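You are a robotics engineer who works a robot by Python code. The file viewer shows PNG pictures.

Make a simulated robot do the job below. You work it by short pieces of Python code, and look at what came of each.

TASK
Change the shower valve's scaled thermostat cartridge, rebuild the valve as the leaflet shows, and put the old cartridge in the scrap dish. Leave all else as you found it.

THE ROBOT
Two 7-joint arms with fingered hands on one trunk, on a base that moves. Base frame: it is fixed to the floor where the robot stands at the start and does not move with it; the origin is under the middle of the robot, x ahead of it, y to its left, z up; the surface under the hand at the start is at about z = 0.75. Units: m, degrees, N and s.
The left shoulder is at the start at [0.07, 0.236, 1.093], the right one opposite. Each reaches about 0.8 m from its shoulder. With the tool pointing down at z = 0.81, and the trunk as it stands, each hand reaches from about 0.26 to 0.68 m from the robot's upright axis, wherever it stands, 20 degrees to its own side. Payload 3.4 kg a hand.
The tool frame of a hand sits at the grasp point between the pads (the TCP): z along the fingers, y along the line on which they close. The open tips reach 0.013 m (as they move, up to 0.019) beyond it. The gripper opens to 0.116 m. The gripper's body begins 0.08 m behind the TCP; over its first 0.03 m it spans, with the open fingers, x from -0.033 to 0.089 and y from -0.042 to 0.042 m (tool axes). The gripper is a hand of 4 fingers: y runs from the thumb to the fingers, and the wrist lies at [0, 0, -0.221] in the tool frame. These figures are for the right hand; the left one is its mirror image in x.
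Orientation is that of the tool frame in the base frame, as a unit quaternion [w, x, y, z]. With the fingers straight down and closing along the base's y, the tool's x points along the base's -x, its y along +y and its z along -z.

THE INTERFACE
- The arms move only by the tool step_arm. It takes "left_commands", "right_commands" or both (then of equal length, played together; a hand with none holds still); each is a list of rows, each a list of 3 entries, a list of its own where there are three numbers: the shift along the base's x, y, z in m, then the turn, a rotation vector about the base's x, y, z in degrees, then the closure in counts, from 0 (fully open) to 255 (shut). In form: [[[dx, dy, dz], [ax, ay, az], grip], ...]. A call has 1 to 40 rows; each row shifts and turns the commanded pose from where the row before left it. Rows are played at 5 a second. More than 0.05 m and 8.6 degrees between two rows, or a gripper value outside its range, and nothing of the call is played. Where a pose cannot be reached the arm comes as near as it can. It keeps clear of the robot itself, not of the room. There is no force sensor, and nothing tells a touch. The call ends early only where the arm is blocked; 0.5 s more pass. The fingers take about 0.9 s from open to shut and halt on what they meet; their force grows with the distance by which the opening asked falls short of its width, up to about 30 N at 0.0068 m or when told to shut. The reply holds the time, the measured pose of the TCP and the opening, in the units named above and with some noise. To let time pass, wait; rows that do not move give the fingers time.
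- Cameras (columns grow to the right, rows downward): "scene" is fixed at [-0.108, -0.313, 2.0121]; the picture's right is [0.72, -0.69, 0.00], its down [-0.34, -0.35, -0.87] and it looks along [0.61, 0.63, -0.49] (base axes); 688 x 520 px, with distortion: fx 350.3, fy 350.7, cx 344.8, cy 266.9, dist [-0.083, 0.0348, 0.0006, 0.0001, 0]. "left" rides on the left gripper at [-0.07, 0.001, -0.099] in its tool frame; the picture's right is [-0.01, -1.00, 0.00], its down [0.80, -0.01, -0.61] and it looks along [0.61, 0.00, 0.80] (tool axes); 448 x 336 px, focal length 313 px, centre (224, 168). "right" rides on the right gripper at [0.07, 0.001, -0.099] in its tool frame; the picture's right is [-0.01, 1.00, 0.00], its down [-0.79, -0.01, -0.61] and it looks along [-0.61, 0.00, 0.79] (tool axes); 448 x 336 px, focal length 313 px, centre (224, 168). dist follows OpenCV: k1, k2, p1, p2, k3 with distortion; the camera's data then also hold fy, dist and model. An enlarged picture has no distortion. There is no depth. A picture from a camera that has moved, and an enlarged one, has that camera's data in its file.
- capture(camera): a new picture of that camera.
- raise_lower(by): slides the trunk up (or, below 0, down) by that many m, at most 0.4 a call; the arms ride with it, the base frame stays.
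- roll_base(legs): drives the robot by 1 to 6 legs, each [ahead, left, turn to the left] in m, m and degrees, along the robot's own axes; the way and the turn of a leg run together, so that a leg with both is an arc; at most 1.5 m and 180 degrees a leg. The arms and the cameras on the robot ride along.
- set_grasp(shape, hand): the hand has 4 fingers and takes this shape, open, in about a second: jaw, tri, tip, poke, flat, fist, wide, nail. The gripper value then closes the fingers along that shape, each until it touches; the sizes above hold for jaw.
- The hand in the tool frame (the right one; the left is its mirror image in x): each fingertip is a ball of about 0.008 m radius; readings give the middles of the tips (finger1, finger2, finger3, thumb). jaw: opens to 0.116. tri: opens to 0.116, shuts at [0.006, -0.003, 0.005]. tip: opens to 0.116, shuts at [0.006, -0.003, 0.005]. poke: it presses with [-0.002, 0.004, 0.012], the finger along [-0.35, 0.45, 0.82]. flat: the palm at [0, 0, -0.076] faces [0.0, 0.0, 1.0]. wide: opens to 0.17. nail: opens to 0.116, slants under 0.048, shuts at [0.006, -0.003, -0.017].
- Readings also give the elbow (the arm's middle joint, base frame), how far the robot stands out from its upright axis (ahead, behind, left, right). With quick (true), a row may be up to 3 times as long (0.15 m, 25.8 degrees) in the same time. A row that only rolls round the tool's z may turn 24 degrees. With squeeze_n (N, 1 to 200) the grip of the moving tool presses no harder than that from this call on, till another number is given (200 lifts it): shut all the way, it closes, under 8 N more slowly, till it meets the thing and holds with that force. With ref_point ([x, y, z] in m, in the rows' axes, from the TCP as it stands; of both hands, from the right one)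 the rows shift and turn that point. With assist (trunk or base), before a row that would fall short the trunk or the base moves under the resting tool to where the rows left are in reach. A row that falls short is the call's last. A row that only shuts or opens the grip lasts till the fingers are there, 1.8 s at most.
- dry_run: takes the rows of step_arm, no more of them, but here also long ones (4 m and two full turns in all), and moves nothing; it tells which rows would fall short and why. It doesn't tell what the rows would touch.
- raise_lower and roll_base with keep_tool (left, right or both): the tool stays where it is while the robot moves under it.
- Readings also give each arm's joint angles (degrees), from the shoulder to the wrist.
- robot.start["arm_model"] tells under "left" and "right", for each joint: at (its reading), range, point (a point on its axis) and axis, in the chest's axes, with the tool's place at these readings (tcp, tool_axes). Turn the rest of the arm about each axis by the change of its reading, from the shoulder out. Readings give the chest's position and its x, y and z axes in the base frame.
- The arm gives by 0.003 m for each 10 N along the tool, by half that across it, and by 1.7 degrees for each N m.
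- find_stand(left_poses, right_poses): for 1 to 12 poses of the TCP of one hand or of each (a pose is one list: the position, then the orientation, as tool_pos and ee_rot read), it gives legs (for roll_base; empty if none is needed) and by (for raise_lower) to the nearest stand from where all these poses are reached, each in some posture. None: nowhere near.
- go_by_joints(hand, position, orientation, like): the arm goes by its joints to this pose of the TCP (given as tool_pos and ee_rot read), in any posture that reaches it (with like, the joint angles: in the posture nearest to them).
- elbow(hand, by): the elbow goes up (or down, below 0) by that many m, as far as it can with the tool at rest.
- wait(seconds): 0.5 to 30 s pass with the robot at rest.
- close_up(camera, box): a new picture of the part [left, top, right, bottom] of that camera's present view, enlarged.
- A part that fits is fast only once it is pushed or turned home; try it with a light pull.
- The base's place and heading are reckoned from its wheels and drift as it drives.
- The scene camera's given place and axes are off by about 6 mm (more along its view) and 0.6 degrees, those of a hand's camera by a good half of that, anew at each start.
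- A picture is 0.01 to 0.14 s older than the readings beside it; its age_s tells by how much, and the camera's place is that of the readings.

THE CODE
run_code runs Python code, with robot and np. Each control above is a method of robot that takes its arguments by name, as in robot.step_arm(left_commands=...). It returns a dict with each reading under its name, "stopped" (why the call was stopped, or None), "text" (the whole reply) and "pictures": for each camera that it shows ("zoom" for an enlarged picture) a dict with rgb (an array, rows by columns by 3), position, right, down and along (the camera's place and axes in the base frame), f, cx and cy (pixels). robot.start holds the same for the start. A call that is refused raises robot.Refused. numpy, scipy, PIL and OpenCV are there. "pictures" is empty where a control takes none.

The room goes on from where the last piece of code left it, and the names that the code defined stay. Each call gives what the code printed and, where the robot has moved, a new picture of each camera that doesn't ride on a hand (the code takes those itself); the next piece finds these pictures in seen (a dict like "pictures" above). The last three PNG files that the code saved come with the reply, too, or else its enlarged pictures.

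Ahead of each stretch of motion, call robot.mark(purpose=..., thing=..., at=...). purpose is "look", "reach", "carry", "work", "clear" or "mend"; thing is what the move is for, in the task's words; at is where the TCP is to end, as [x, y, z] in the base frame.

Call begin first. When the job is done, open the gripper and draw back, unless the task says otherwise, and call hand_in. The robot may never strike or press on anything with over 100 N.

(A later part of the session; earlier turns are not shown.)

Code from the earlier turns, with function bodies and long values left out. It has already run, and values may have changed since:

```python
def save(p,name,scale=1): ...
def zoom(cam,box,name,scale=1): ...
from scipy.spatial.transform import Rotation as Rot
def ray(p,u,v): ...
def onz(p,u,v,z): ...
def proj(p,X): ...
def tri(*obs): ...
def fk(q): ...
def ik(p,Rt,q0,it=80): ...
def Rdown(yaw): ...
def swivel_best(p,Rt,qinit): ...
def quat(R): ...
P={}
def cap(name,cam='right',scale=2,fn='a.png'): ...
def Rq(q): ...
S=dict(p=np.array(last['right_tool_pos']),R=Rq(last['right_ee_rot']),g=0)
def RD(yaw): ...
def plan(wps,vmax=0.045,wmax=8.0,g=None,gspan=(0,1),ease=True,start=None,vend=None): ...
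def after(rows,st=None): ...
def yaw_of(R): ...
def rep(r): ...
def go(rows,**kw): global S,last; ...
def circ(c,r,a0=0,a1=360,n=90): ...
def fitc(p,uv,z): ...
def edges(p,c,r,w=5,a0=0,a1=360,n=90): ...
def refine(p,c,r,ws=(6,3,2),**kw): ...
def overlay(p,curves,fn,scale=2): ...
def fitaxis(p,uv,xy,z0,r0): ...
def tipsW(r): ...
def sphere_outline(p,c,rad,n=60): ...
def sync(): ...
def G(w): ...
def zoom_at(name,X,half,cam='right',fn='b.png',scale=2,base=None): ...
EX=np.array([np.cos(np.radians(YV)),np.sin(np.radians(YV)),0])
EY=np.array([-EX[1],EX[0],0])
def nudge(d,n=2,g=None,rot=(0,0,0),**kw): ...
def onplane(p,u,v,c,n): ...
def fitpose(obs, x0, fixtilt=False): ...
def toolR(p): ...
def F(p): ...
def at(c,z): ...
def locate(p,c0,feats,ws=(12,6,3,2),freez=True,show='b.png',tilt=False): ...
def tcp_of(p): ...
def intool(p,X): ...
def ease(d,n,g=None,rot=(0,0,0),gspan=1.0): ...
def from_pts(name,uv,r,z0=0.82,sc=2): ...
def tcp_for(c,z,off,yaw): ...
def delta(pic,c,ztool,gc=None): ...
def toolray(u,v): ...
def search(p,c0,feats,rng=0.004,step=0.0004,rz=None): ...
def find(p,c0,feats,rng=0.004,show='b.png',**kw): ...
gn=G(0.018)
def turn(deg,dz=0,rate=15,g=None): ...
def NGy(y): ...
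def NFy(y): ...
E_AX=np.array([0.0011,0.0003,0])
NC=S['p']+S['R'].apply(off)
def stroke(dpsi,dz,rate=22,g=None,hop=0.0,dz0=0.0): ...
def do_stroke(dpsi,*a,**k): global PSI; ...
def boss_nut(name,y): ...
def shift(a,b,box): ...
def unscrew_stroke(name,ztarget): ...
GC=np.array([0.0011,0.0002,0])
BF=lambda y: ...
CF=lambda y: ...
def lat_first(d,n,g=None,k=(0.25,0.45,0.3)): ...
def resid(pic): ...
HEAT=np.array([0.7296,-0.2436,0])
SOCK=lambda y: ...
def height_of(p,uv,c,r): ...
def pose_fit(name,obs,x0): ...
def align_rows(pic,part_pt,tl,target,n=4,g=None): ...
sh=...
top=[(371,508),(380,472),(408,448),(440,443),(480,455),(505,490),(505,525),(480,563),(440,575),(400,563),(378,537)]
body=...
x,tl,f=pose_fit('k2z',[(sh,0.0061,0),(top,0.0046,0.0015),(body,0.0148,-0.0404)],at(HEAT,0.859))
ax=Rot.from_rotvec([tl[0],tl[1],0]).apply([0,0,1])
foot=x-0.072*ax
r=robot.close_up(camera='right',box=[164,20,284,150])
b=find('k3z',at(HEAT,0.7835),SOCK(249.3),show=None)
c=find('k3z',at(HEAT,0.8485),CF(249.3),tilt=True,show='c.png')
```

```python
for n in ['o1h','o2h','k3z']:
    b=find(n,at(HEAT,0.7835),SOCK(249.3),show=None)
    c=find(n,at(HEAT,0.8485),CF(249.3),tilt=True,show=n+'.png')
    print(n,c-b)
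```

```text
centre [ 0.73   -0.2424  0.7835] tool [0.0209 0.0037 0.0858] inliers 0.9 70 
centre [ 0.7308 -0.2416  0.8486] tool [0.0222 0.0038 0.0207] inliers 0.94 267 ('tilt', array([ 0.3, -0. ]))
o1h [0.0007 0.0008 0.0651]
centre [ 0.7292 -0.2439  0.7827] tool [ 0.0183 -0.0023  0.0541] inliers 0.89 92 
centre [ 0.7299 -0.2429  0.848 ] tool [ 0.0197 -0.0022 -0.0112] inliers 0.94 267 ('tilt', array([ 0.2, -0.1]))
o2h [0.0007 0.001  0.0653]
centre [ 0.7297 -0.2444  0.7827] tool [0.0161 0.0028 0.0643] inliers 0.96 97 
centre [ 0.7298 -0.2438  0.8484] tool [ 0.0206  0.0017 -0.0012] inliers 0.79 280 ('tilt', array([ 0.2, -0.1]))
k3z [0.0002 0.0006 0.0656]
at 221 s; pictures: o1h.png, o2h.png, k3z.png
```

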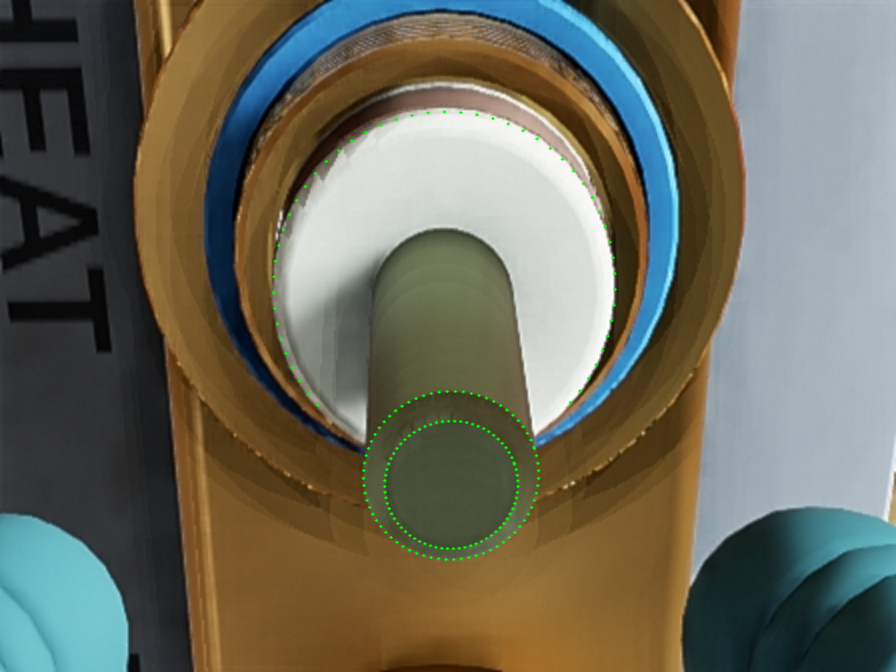

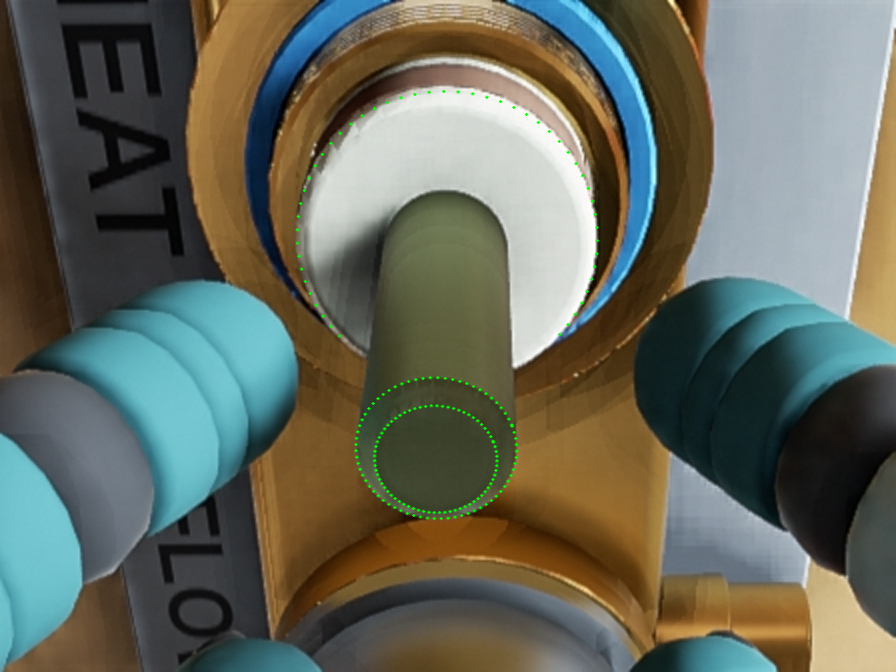

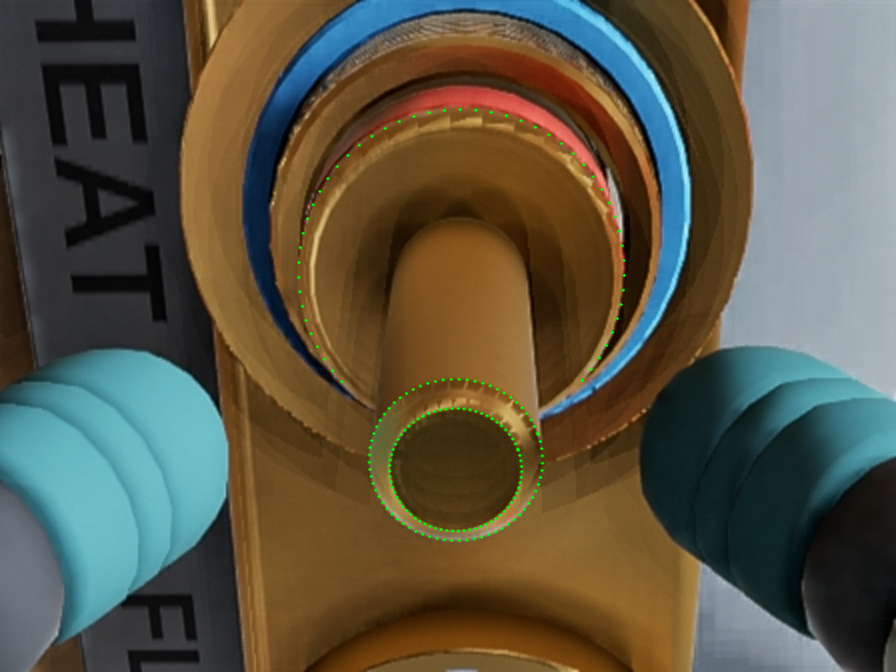

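```python
nut=np.array([0.6053,0.1196,0.7816])
tgt=tcp_for(nut,0.808,GC,273.8)
robot.mark(purpose='clear',thing='new thermostat cartridge',at=[0.7207,-0.2616,0.885])
rows=plan([(S['p']+[0,0,0.028],S['R']),(np.array([0.70,-0.19,0.895]),RD(254)),(at(tgt,0.865)+[0.008,-0.03,0],RD(271)),(tgt,RD(273.8))],g=G(0.046),gspan=(0.3,0.8))
print(len(rows)); 
robot.mark(purpose='reach',thing='nut',at=list(map(float,tcp_for(nut,0.7776,GC,273.8))))
go(rows)
cap('m1',fn='a.png')
c=find('m1',nut,NGy(273.8),show='b.png')
print(resid('m1'))
```

```text
13
t 224.0 stopped None pos [0.6054 0.119  0.8087] cmd [0.6052 0.1185 0.808 ] err mm [0.2 0.5 0.7] yaw -86.1 rot err [-0.25  0.07  0.09] w 0.0455 
  q [71.6, 98.4, -85.8, 132.0, -97.5, 78.0, -98.0] elbow [0.5568, -0.1727, 1.098] chest [0.1207, 0.0978, 1.0925] 
  tips [[0.0189, 0.0295, 0.0051], [-0.0185, 0.0318, 0.0038], [-0.0192, -0.0305, 0.0038], [0.0186, -0.0308, 0.005]]
centre [0.6044 0.1215 0.7793] tool [ 0.0023 -0.0012  0.0285] inliers 0.85 62 
[0.0004 0.0007 0.0003]
at 224 s; pictures: scene, a.png, b.png
```

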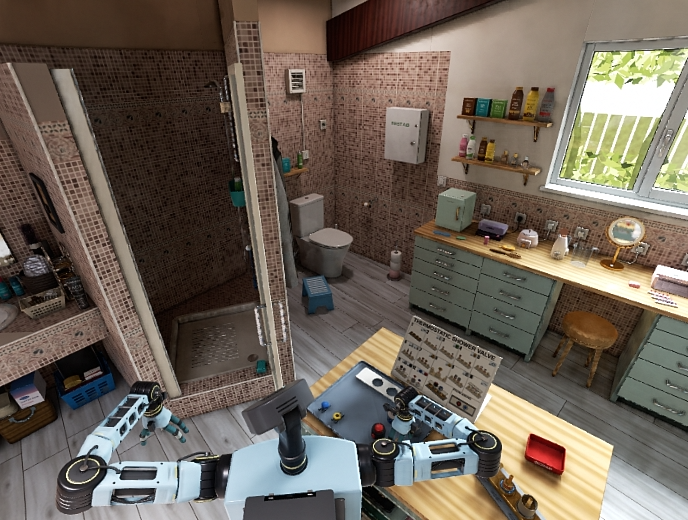

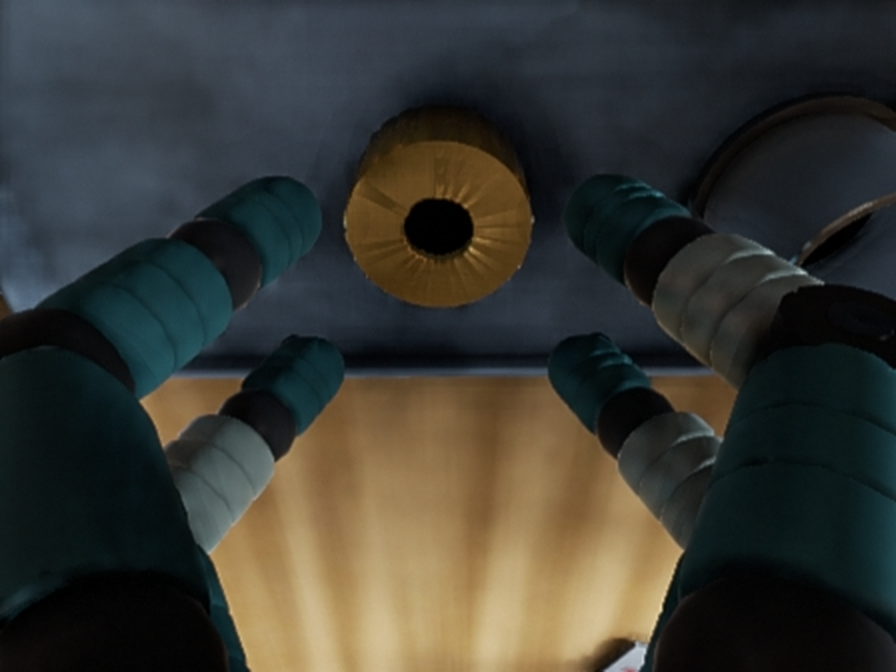

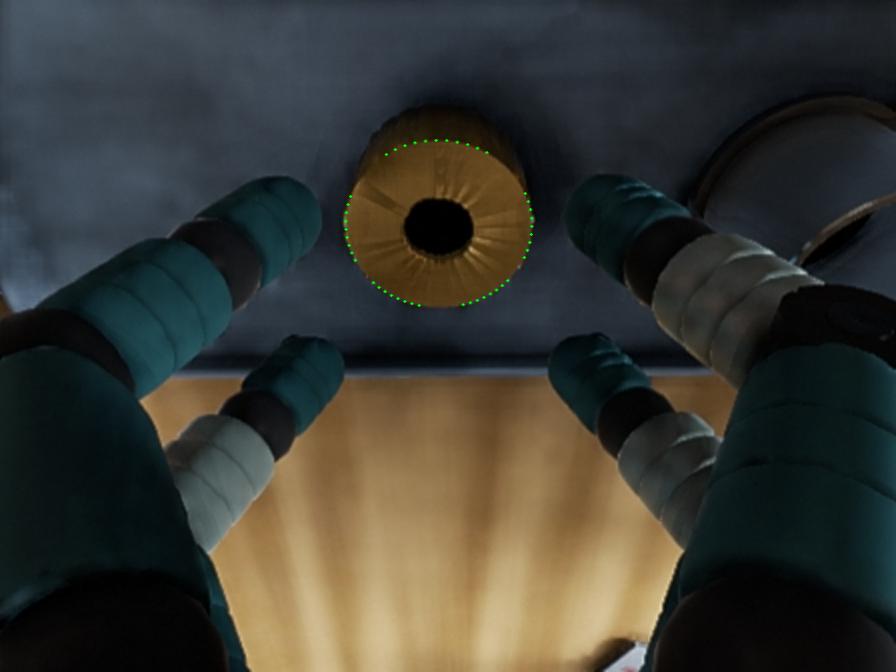

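```python
zoom_at('m1h',c,75,fn=None)
c=find('m1h',c,[(0.022,0,0,359)],show='b.png')
c2=find('m1h',c,NGy(273.8),show=None)
print(delta('m1h',c,-0.0035), resid('m1h'))
```

```text
centre [0.6044 0.1211 0.7786] tool [ 0.0019 -0.0012  0.0293] inliers 0.93 101 
centre [0.6044 0.1211 0.7785] tool [ 0.0019 -0.0012  0.0293] inliers 0.95 61 
[-0.0014  0.0006 -0.0328] [0.0004 0.0007 0.0003]
at 224 s; pictures: b.png
```

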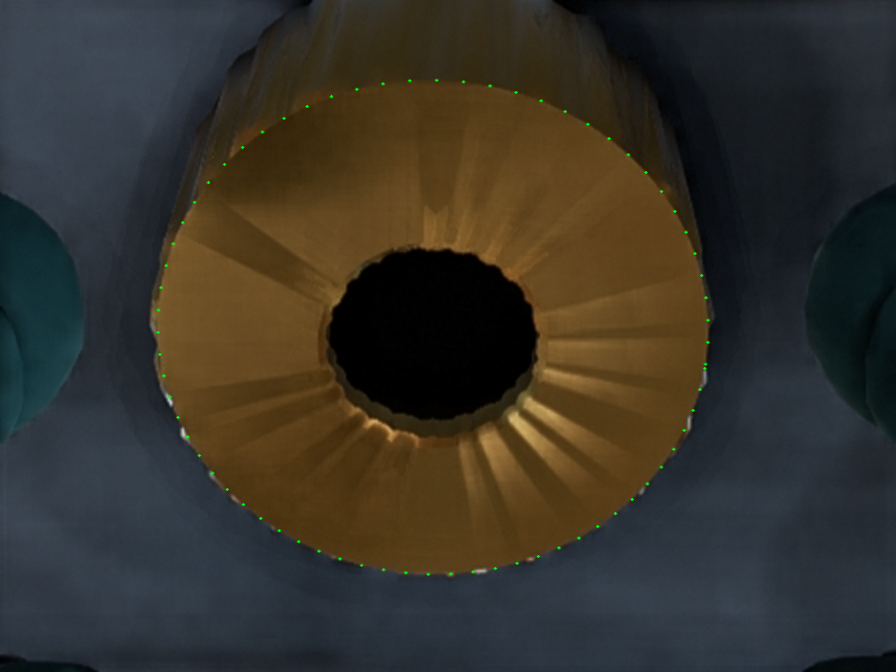

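```python
d=np.array([-0.0012,0.0012,-0.0320])
go(lat_first(d,6)+[[[0,0,0],[0,0,0],gn]],squeeze_n=30)
cap('m2',fn='a.png')
c=find('m2',tcp_of('m2')+[0,0.001,0.004],NGy(273.8),show='b.png')
```

```text
t 227.4 stopped None pos [0.6036 0.1197 0.7768] cmd [0.604  0.1197 0.776 ] err mm [-0.4  0.   0.8] yaw -86.1 rot err [-0.16 -0.01  0.09] w 0.028 
  q [68.0, 96.4, -88.7, 130.6, -101.9, 72.9, -96.5] elbow [0.5606, -0.1659, 1.0964] chest [0.1208, 0.0978, 1.0924] 
  tips [[0.0187, 0.018, 0.0035], [-0.0192, 0.0179, 0.0025], [-0.0194, -0.0183, 0.0028], [0.0208, -0.0162, 0.0018]]
centre [0.6036 0.1192 0.7814] tool [-0.0009  0.0002 -0.0052] inliers 0.87 52
at 227 s; pictures: scene, a.png, b.png
```

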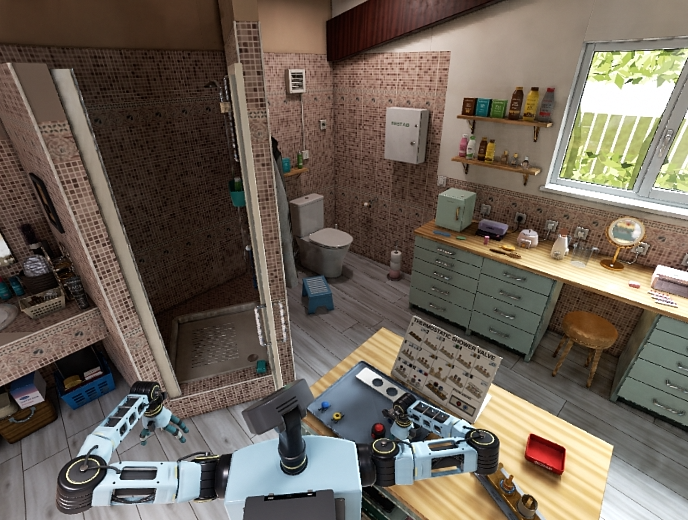

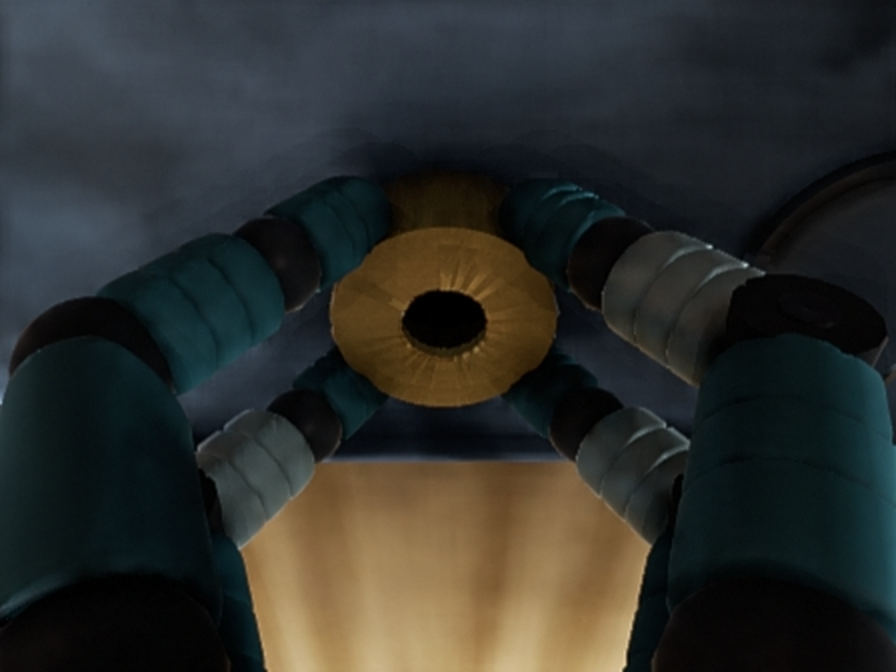

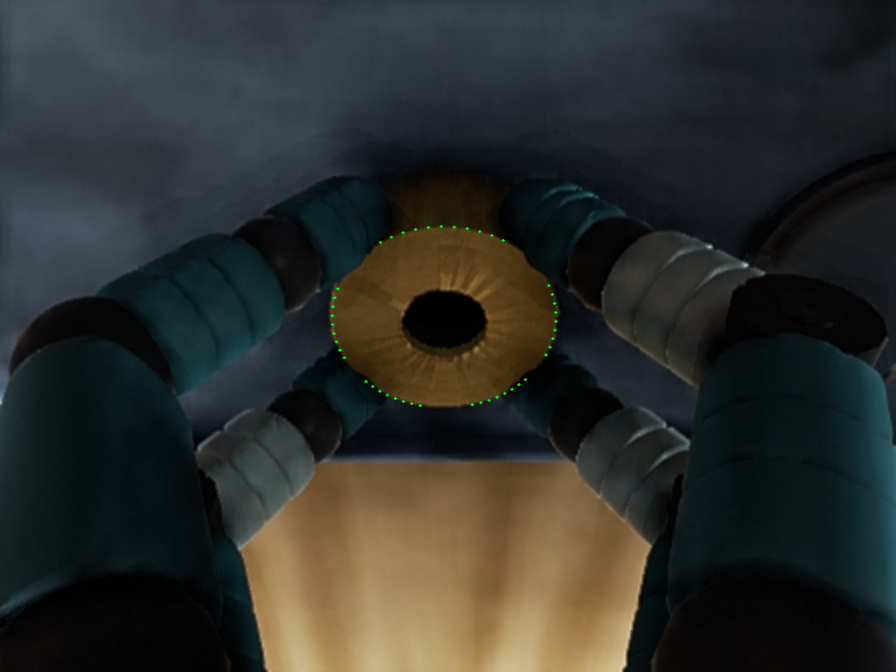

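```python
PSI=249.3
tgt=at(NC,0.877)-RD(PSI).apply(E_AX)
robot.mark(purpose='carry',thing='nut',at=[0.7286,-0.2445,0.818])
rows=plan([(S['p']+[0,0,0.035],S['R']),(np.array([0.63,0.05,0.87]),RD(270)),(at(tgt,0.895)+[-0.012,0.04,0],RD(251)),(tgt,RD(PSI))],vmax=0.04)
go(rows)
cap('m3',fn='a.png')
zoom_at('m3h',tcp_of('m3')+[0,0,-0.02],100,fn='c.png')
c=find('m3h',tcp_of('m3')+[0,0.001,0.004],NGy(249.3),show='b.png',tilt=False)
print(resid('m3'))
```

```text
t 231.7 stopped None pos [ 0.7284 -0.246   0.8785] cmd [ 0.7279 -0.2448  0.877 ] err mm [ 0.5 -1.2  1.5] yaw -110.5 rot err [-0.2   0.28  0.18] w 0.0273 
  q [80.1, 131.5, -87.5, 87.9, -83.5, 85.5, -151.8] elbow [0.4278, -0.2576, 1.1218] chest [0.1212, 0.0975, 1.0914] 
  tips [[0.0187, 0.018, 0.0035], [-0.0192, 0.0179, 0.0025], [-0.0194, -0.0183, 0.0028], [0.0187, -0.018, 0.0017]]
centre [ 0.7296 -0.2475  0.8819] tool [-0.0011  0.0002 -0.0047] inliers 0.94 47 
[ 0.0012 -0.0014  0.0008]
at 232 s; pictures: scene, a.png, c.png, b.png
```

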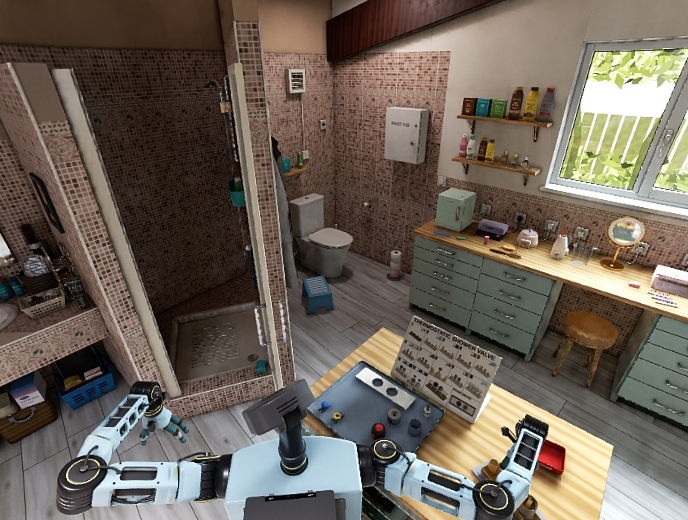

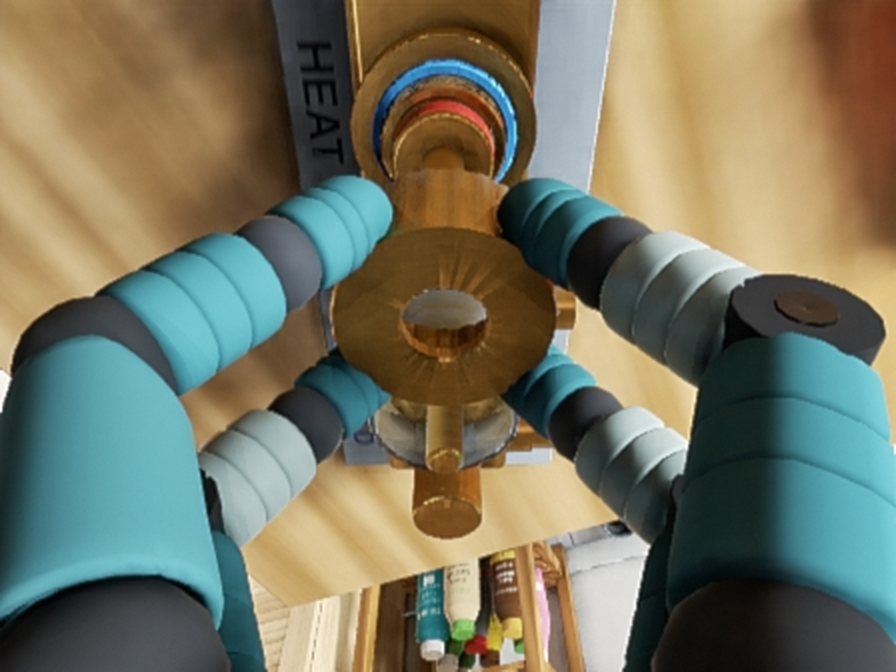

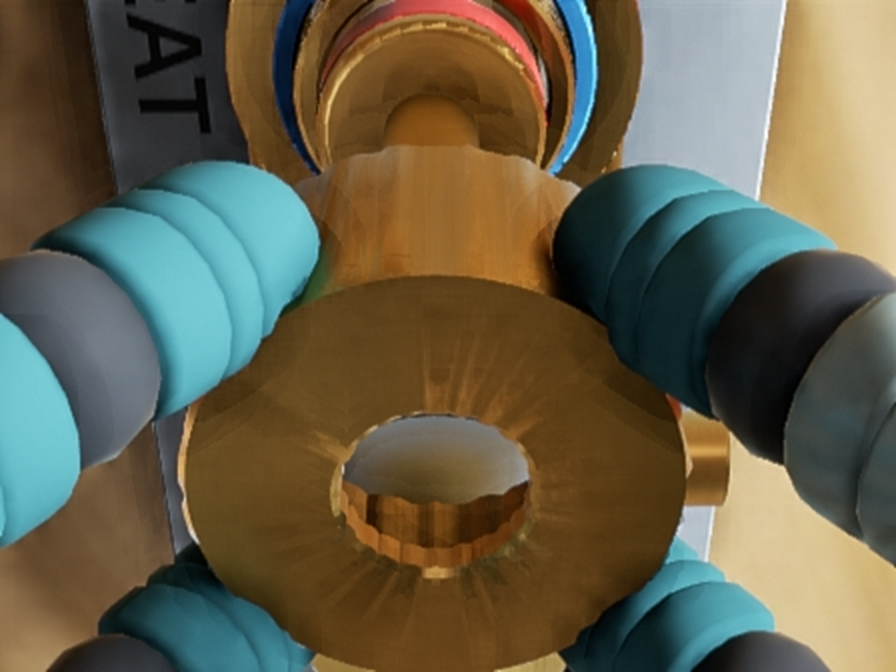

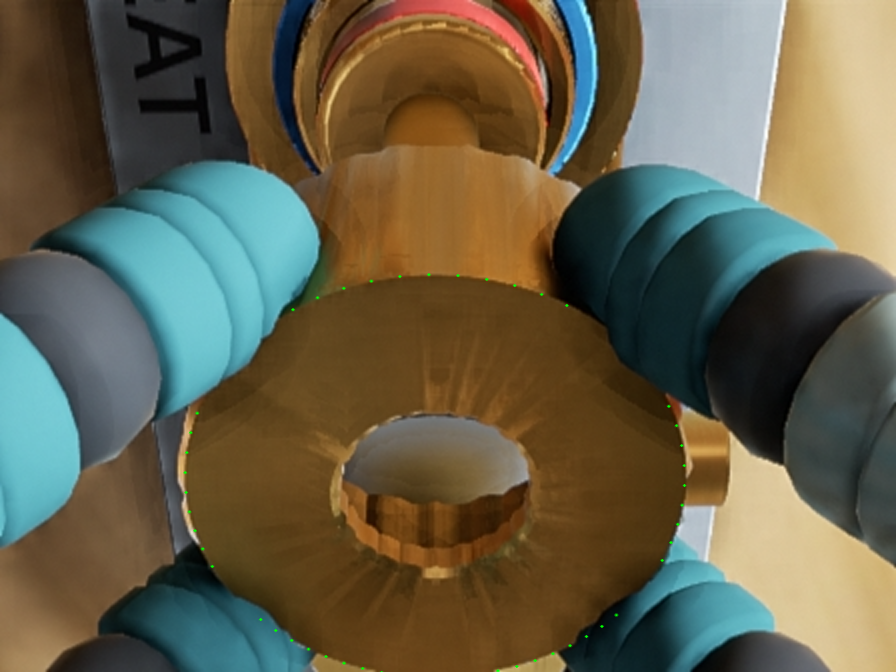

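```python
zoom_at('m3s',at(HEAT,0.79),60,fn=None)
b=find('m3s',at(HEAT,0.7835),SOCK(249.3),show='a.png')
print('nut-socket',(c-b)@EX,(c-b)@EY)
for n in ['n13h','n14h','n16h','n12','n15']:
    try:
        y=yaw_of(Rot.from_matrix(toolR(P[n]))); print(n,'yaw',y,tcp_of(n))
        cc=find(n,tcp_of(n)+[0,0.0,0.004],NGy(y),show=n+'.png' if n in('n13h','n14h') else None)
    except Exception as e: print(n,e)
```

```text
centre [ 0.7298 -0.2447  0.7832] tool [ 0.002  -0.0004  0.0939] inliers 0.92 104 
nut-socket -0.0026077885854443603 -0.0007508066129144181
n13h yaw -110.69673392045233 [ 0.7293 -0.2454  0.8166]
centre [ 0.7296 -0.2444  0.8207] tool [ 0.001   0.     -0.0041] inliers 0.96 51 
n14h yaw -110.5769480326157 [ 0.7298 -0.2446  0.8177]
centre [ 0.7302 -0.245   0.8216] tool [-0.0002  0.0005 -0.0038] inliers 0.89 53 
n16h yaw -86.33655473645416 [0.6051 0.1193 0.7773]
centre [0.6054 0.1195 0.7816] tool [ 0.0002  0.0003 -0.0043] inliers 0.94 52 
n12 yaw -111.05249236275708 [ 0.7294 -0.2439  0.8152]
centre [ 0.7293 -0.2438  0.8191] tool [-0.     -0.0001 -0.004 ] inliers 0.88 51 
n15 yaw -110.85746094136871 [ 0.729  -0.2449  0.8202]
centre [ 0.7292 -0.2453  0.8238] tool [-0.0002  0.0004 -0.0036] inliers 0.93 45
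at 232 s; pictures: a.png, n13h.png, n14h.png
```

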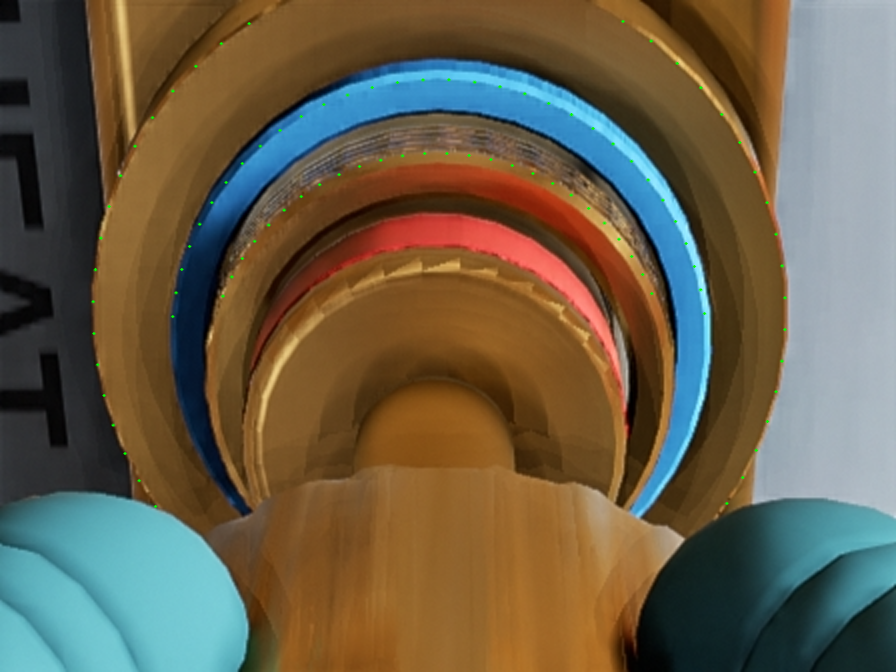

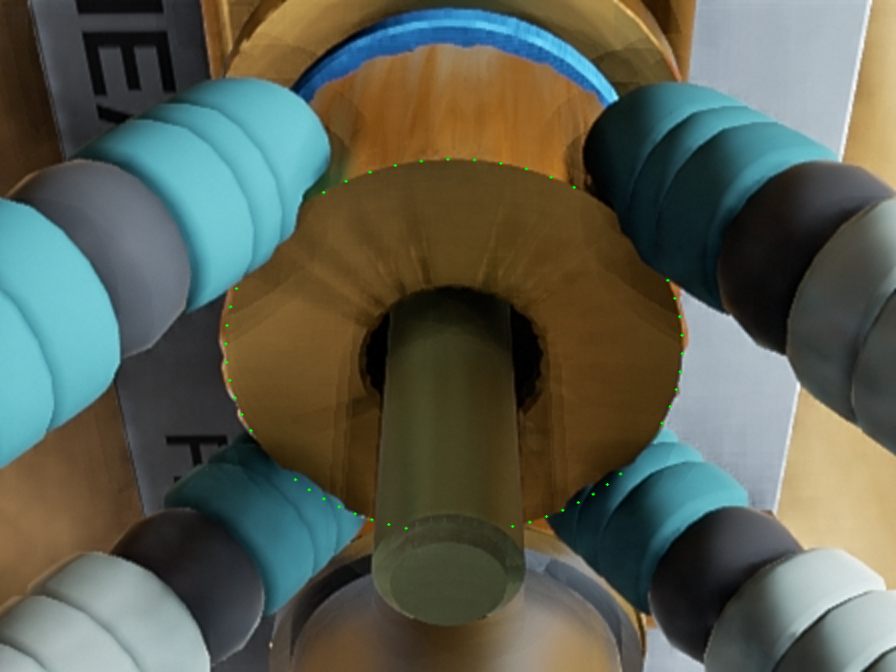

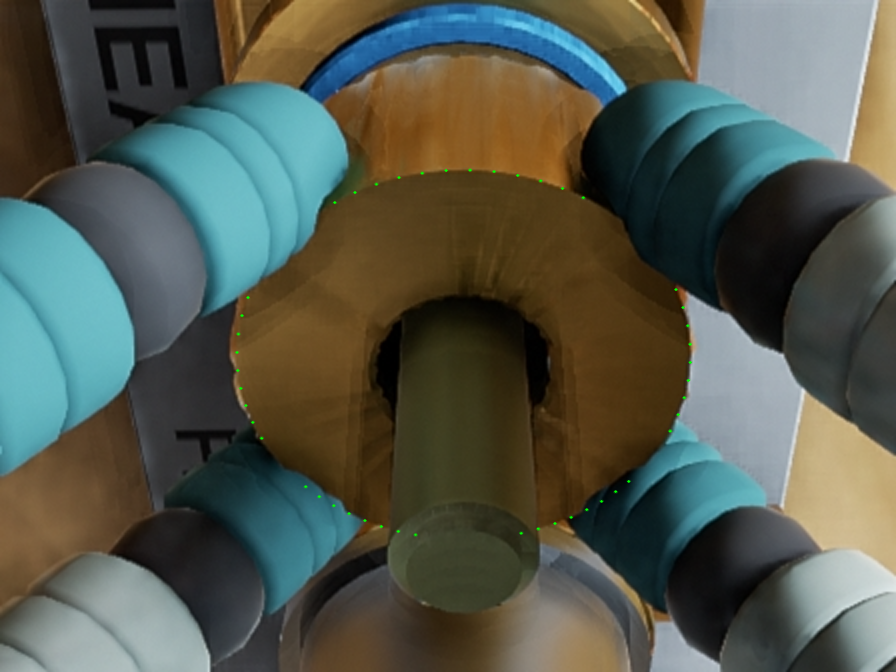

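```python
NT=lambda y:NGy(y)+[(0.0218,-0.024,y+180-28,y+180+28),(0.0085,0,0,359)]
for n in ['n13h','n14h','m3h']:
    cc=find(n,tcp_of(n)+[0,0.0,0.004],NT(249.3),show=n+'.png',tilt=True)
```

```text
centre [ 0.7297 -0.2441  0.8208] tool [ 0.0013 -0.     -0.0042] inliers 0.87 97 ('tilt', array([ 1.5, -0.6]))
centre [ 0.7307 -0.2432  0.8234] tool [ 0.0016  0.0003 -0.0057] inliers 0.85 101 ('tilt', array([ 0. , -0.1]))
centre [ 0.7302 -0.2462  0.8829] tool [ 0.0003  0.0003 -0.0057] inliers 0.86 95 ('tilt', array([-0.3,  0.4]))
at 232 s; pictures: n13h.png, n14h.png, m3h.png
```

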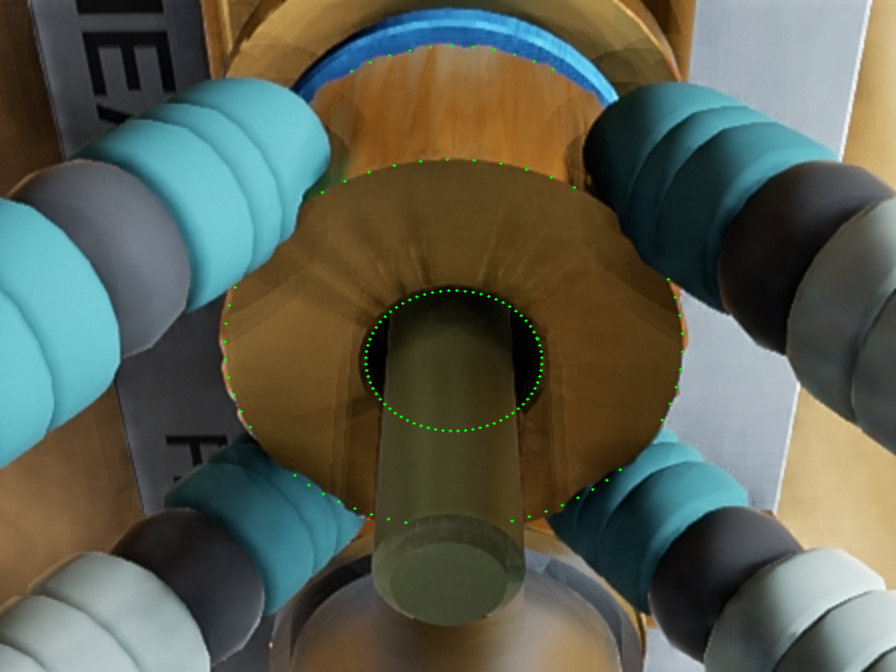

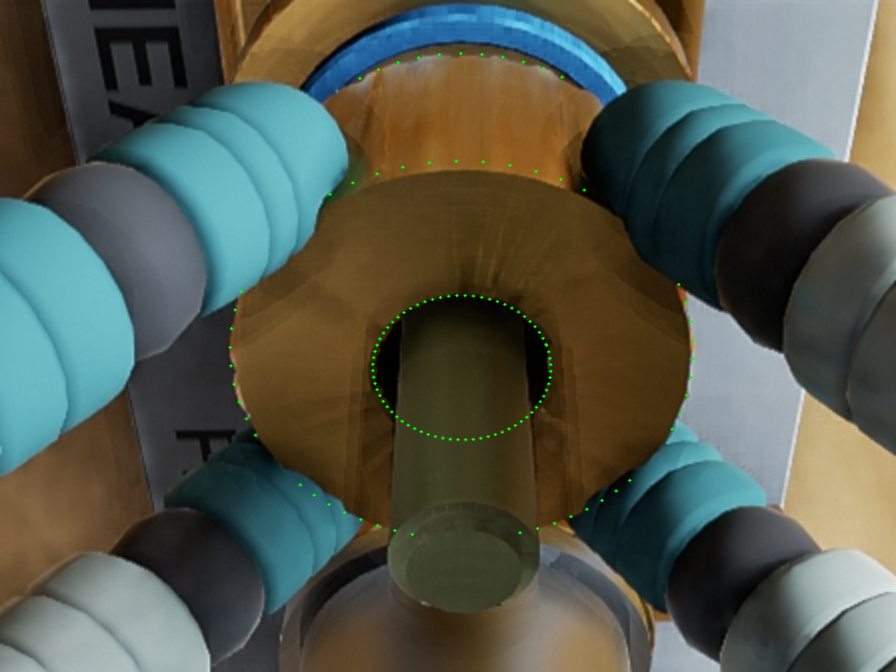

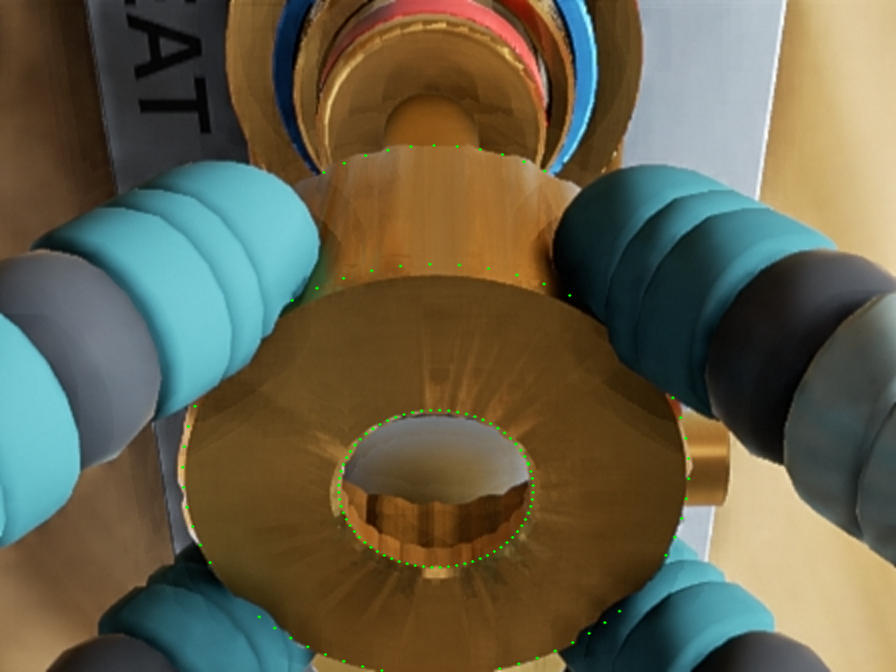

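```python
d=0.0017*EX+0.0004*EY+np.array([0,0,-0.047])
go(lat_first(d,7,k=(0.4,0.6)))
cap('m4',fn='a.png')
zoom_at('m4h',at(HEAT,0.815),105,fn=None)
c=find('m4h',tcp_of('m4h')+[0,0.0,0.0047],NGy(249.3),show='b.png')
st=find('m4h',at(HEAT,0.8485),CF(249.3)[:2],show='c.png')
print('nut-stem',(c-st)@EX,(c-st)@EY, resid('m4'))
```

```text
t 233.8 stopped None pos [ 0.7282 -0.2431  0.8297] cmd [ 0.7282 -0.2431  0.83  ] err mm [ 0.  -0.  -0.3] yaw -110.5 rot err [-0.2   0.28  0.18] w 0.0273 
  q [83.9, 130.3, -96.6, 87.8, -85.8, 79.1, -151.1] elbow [0.4284, -0.2563, 1.1102] chest [0.1202, 0.0978, 1.0945] 
  tips [[0.0187, 0.018, 0.0035], [-0.0192, 0.0179, 0.0025], [-0.0194, -0.0183, 0.0028], [0.0187, -0.018, 0.0017]]
centre [ 0.7274 -0.244   0.8349] tool [-0.001   0.0003 -0.0049] inliers 0.81 59 
centre [ 0.7285 -0.243   0.8501] tool [ 0.0003  0.0009 -0.0201] inliers 0.83 169 
nut-stem -0.0013608036793658013 0.0006541359480231522 [-0.0003  0.     -0.0001]
at 234 s; pictures: scene, a.png, b.png, c.png
```

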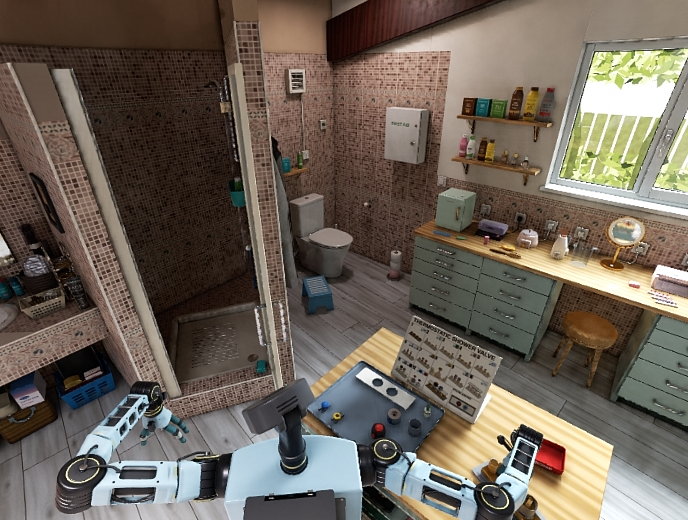

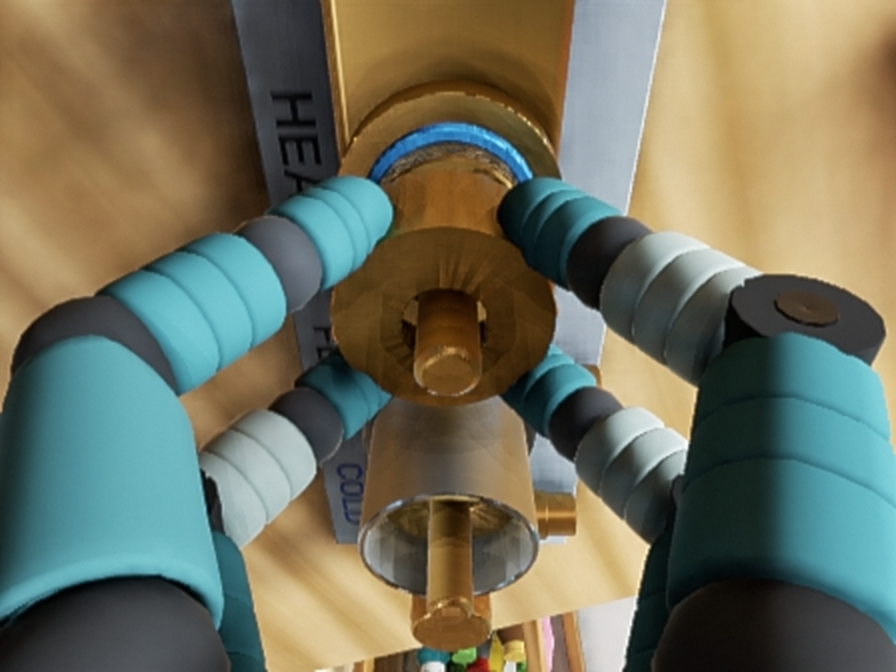

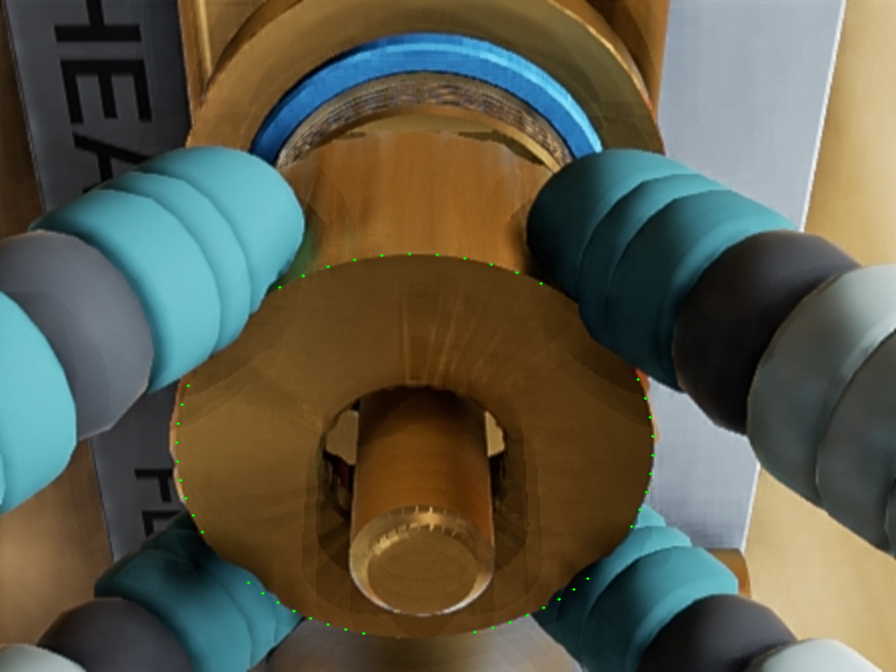

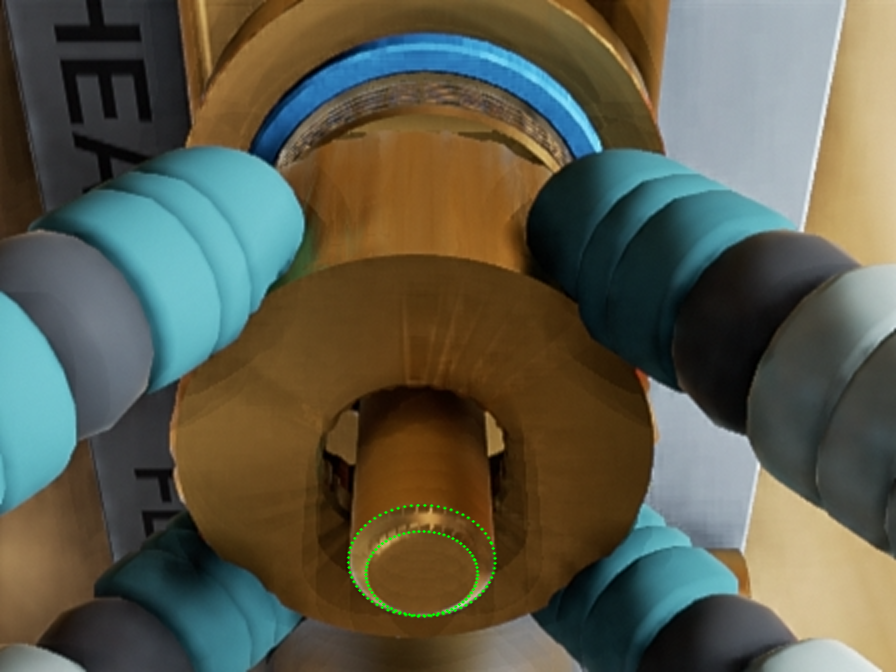

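```python
y=249.3
SK2=[(0.0296,0,y+105,y+140),(0.0296,0,y-140,y-105),(0.0225,0.0045,y+130,y+230),(0.0189,0.0115,y+135,y+225)]
zoom_at('m4s',at(HEAT,0.787),75,fn=None)
b=locate('m4s',np.array([0.7286,-0.2438,0.7833]),SK2,ws=(8,4,2),freez=False,show='a.png')
print('nut-socket',(c-b)@EX,(c-b)@EY)
b2=locate('m4s',b,SK2,ws=(4,2),freez=True,show=None)
print('nut-socket',(c-b2)@EX,(c-b2)@EY)
```

```text
centre [ 0.7284 -0.2438  0.7833] tool [-0.0002  0.0011  0.0467] inliers 0.76 51 
nut-socket -0.0005877663308002618 0.0008182918153610713
centre [ 0.7282 -0.2433  0.7848] tool [0.0002 0.0008 0.0452] inliers 0.53 53 
nut-socket -0.0009933585606345663 0.00046885667413446204
at 234 s; pictures: a.png
```

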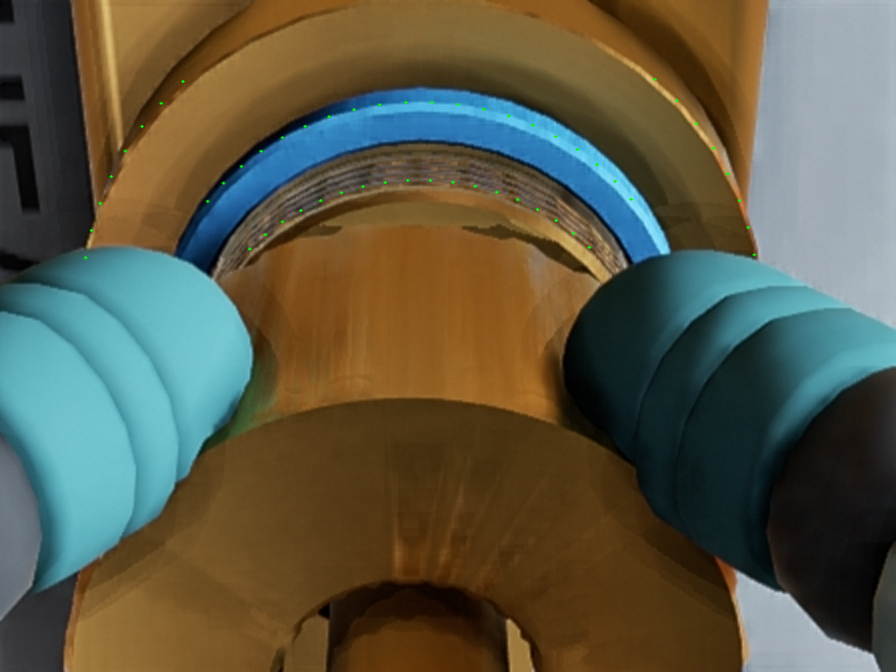

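```python
d=0.0005*EX-0.0008*EY+np.array([0,0,-0.0148])
go(lat_first(d,5,k=(0.6,0.4)))
cap('m5',fn='a.png')
zoom_at('m5h',at(HEAT,0.81),105,fn=None)
c=find('m5h',tcp_of('m5h')+[0,0.0,0.0047],NGy(249.3),show='b.png')
print(resid('m5'))
```

```text
t 235.4 stopped None pos [ 0.7285 -0.2436  0.8162] cmd [ 0.7291 -0.2429  0.8152] err mm [-0.6 -0.7  1. ] yaw -110.5 rot err [-0.2   0.28  0.18] w 0.0268 
  q [84.3, 129.5, -99.1, 87.1, -85.8, 76.9, -151.2] elbow [0.4322, -0.2582, 1.1088] chest [0.1203, 0.0978, 1.0945] 
  tips [[0.0187, 0.018, 0.0035], [-0.0192, 0.0179, 0.0025], [-0.0194, -0.0183, 0.0028], [0.019, -0.0164, 0.0034]]
centre [ 0.7299 -0.2439  0.8193] tool [-0.0008  0.0002 -0.005 ] inliers 0.91 57 
[ 0.0002 -0.0005  0.    ]
at 235 s; pictures: scene, a.png, b.png
```

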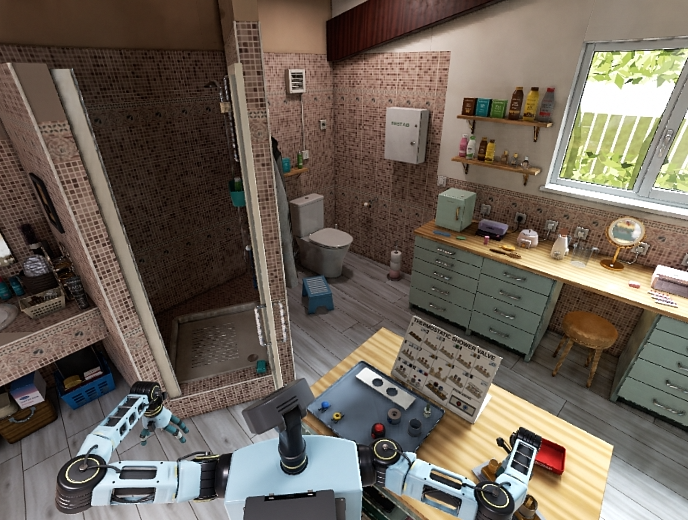

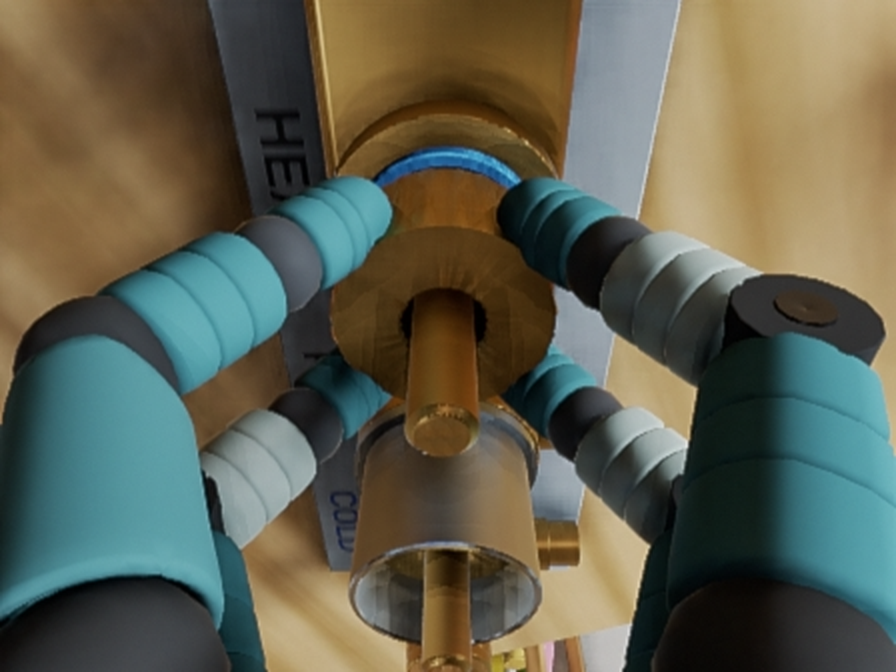

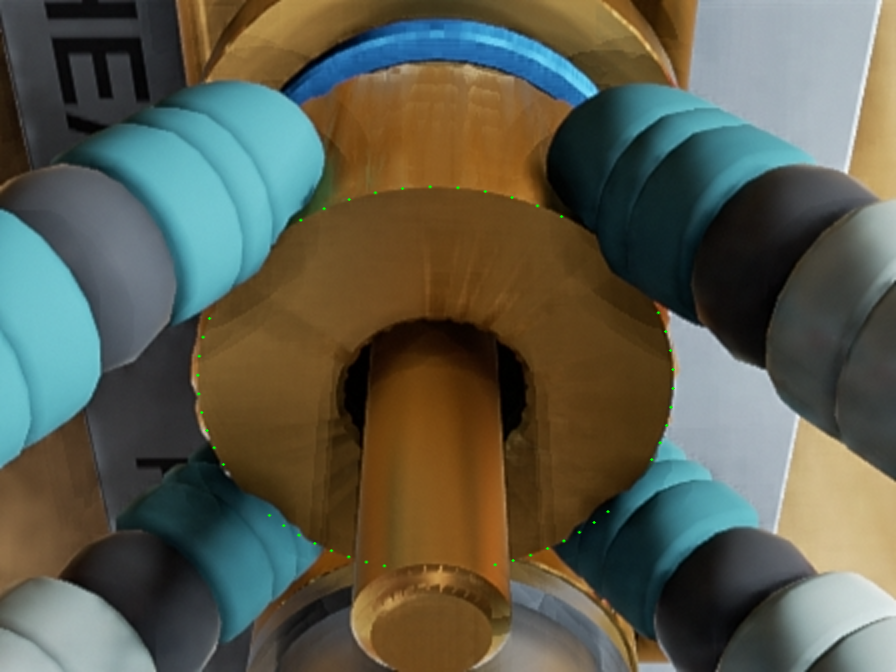

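```python
robot.mark(purpose='work',thing='nut',at=[0.729,-0.2433,0.8125])
NC=np.array([0.7291,-0.2432,0.8151]); E_AX=np.array([0.0004,0.0003,0.0])
print(S['p'], NC-RD(PSI).apply(E_AX))
do_stroke(-300,-0.0015,rate=18,dz0=-0.0008)
cap('m6',fn='a.png')
zoom_at('m6h',at(HEAT,0.81),105,fn=None)
c=find('m6h',tcp_of('m6h')+[0,0.0,0.0047],NGy(PSI),show='b.png')
print(resid('m6'))
```

```text
[ 0.7291 -0.2429  0.8152] [ 0.7287 -0.2435  0.8151]
t 239.7 stopped None pos [ 0.7284 -0.2437  0.8143] cmd [ 0.7291 -0.2437  0.8129] err mm [-0.7 -0.   1.4] yaw -50.6 rot err [-0.15 -0.05  0.13] w 0.0268 
  q [68.0, 128.3, -96.5, 87.3, -74.5, 67.3, 147.1] elbow [0.4434, -0.244, 1.1453] chest [0.1204, 0.0974, 1.0938] 
  tips [[0.019, 0.0166, 0.0027], [-0.0192, 0.0179, 0.0025], [-0.0194, -0.0183, 0.0028], [0.019, -0.0164, 0.0034]]
centre [ 0.7291 -0.2427  0.8181] tool [-0.0008  0.0002 -0.0049] inliers 0.94 51 
[-0.0007  0.0007  0.0008]
at 240 s; pictures: scene, a.png, b.png
```

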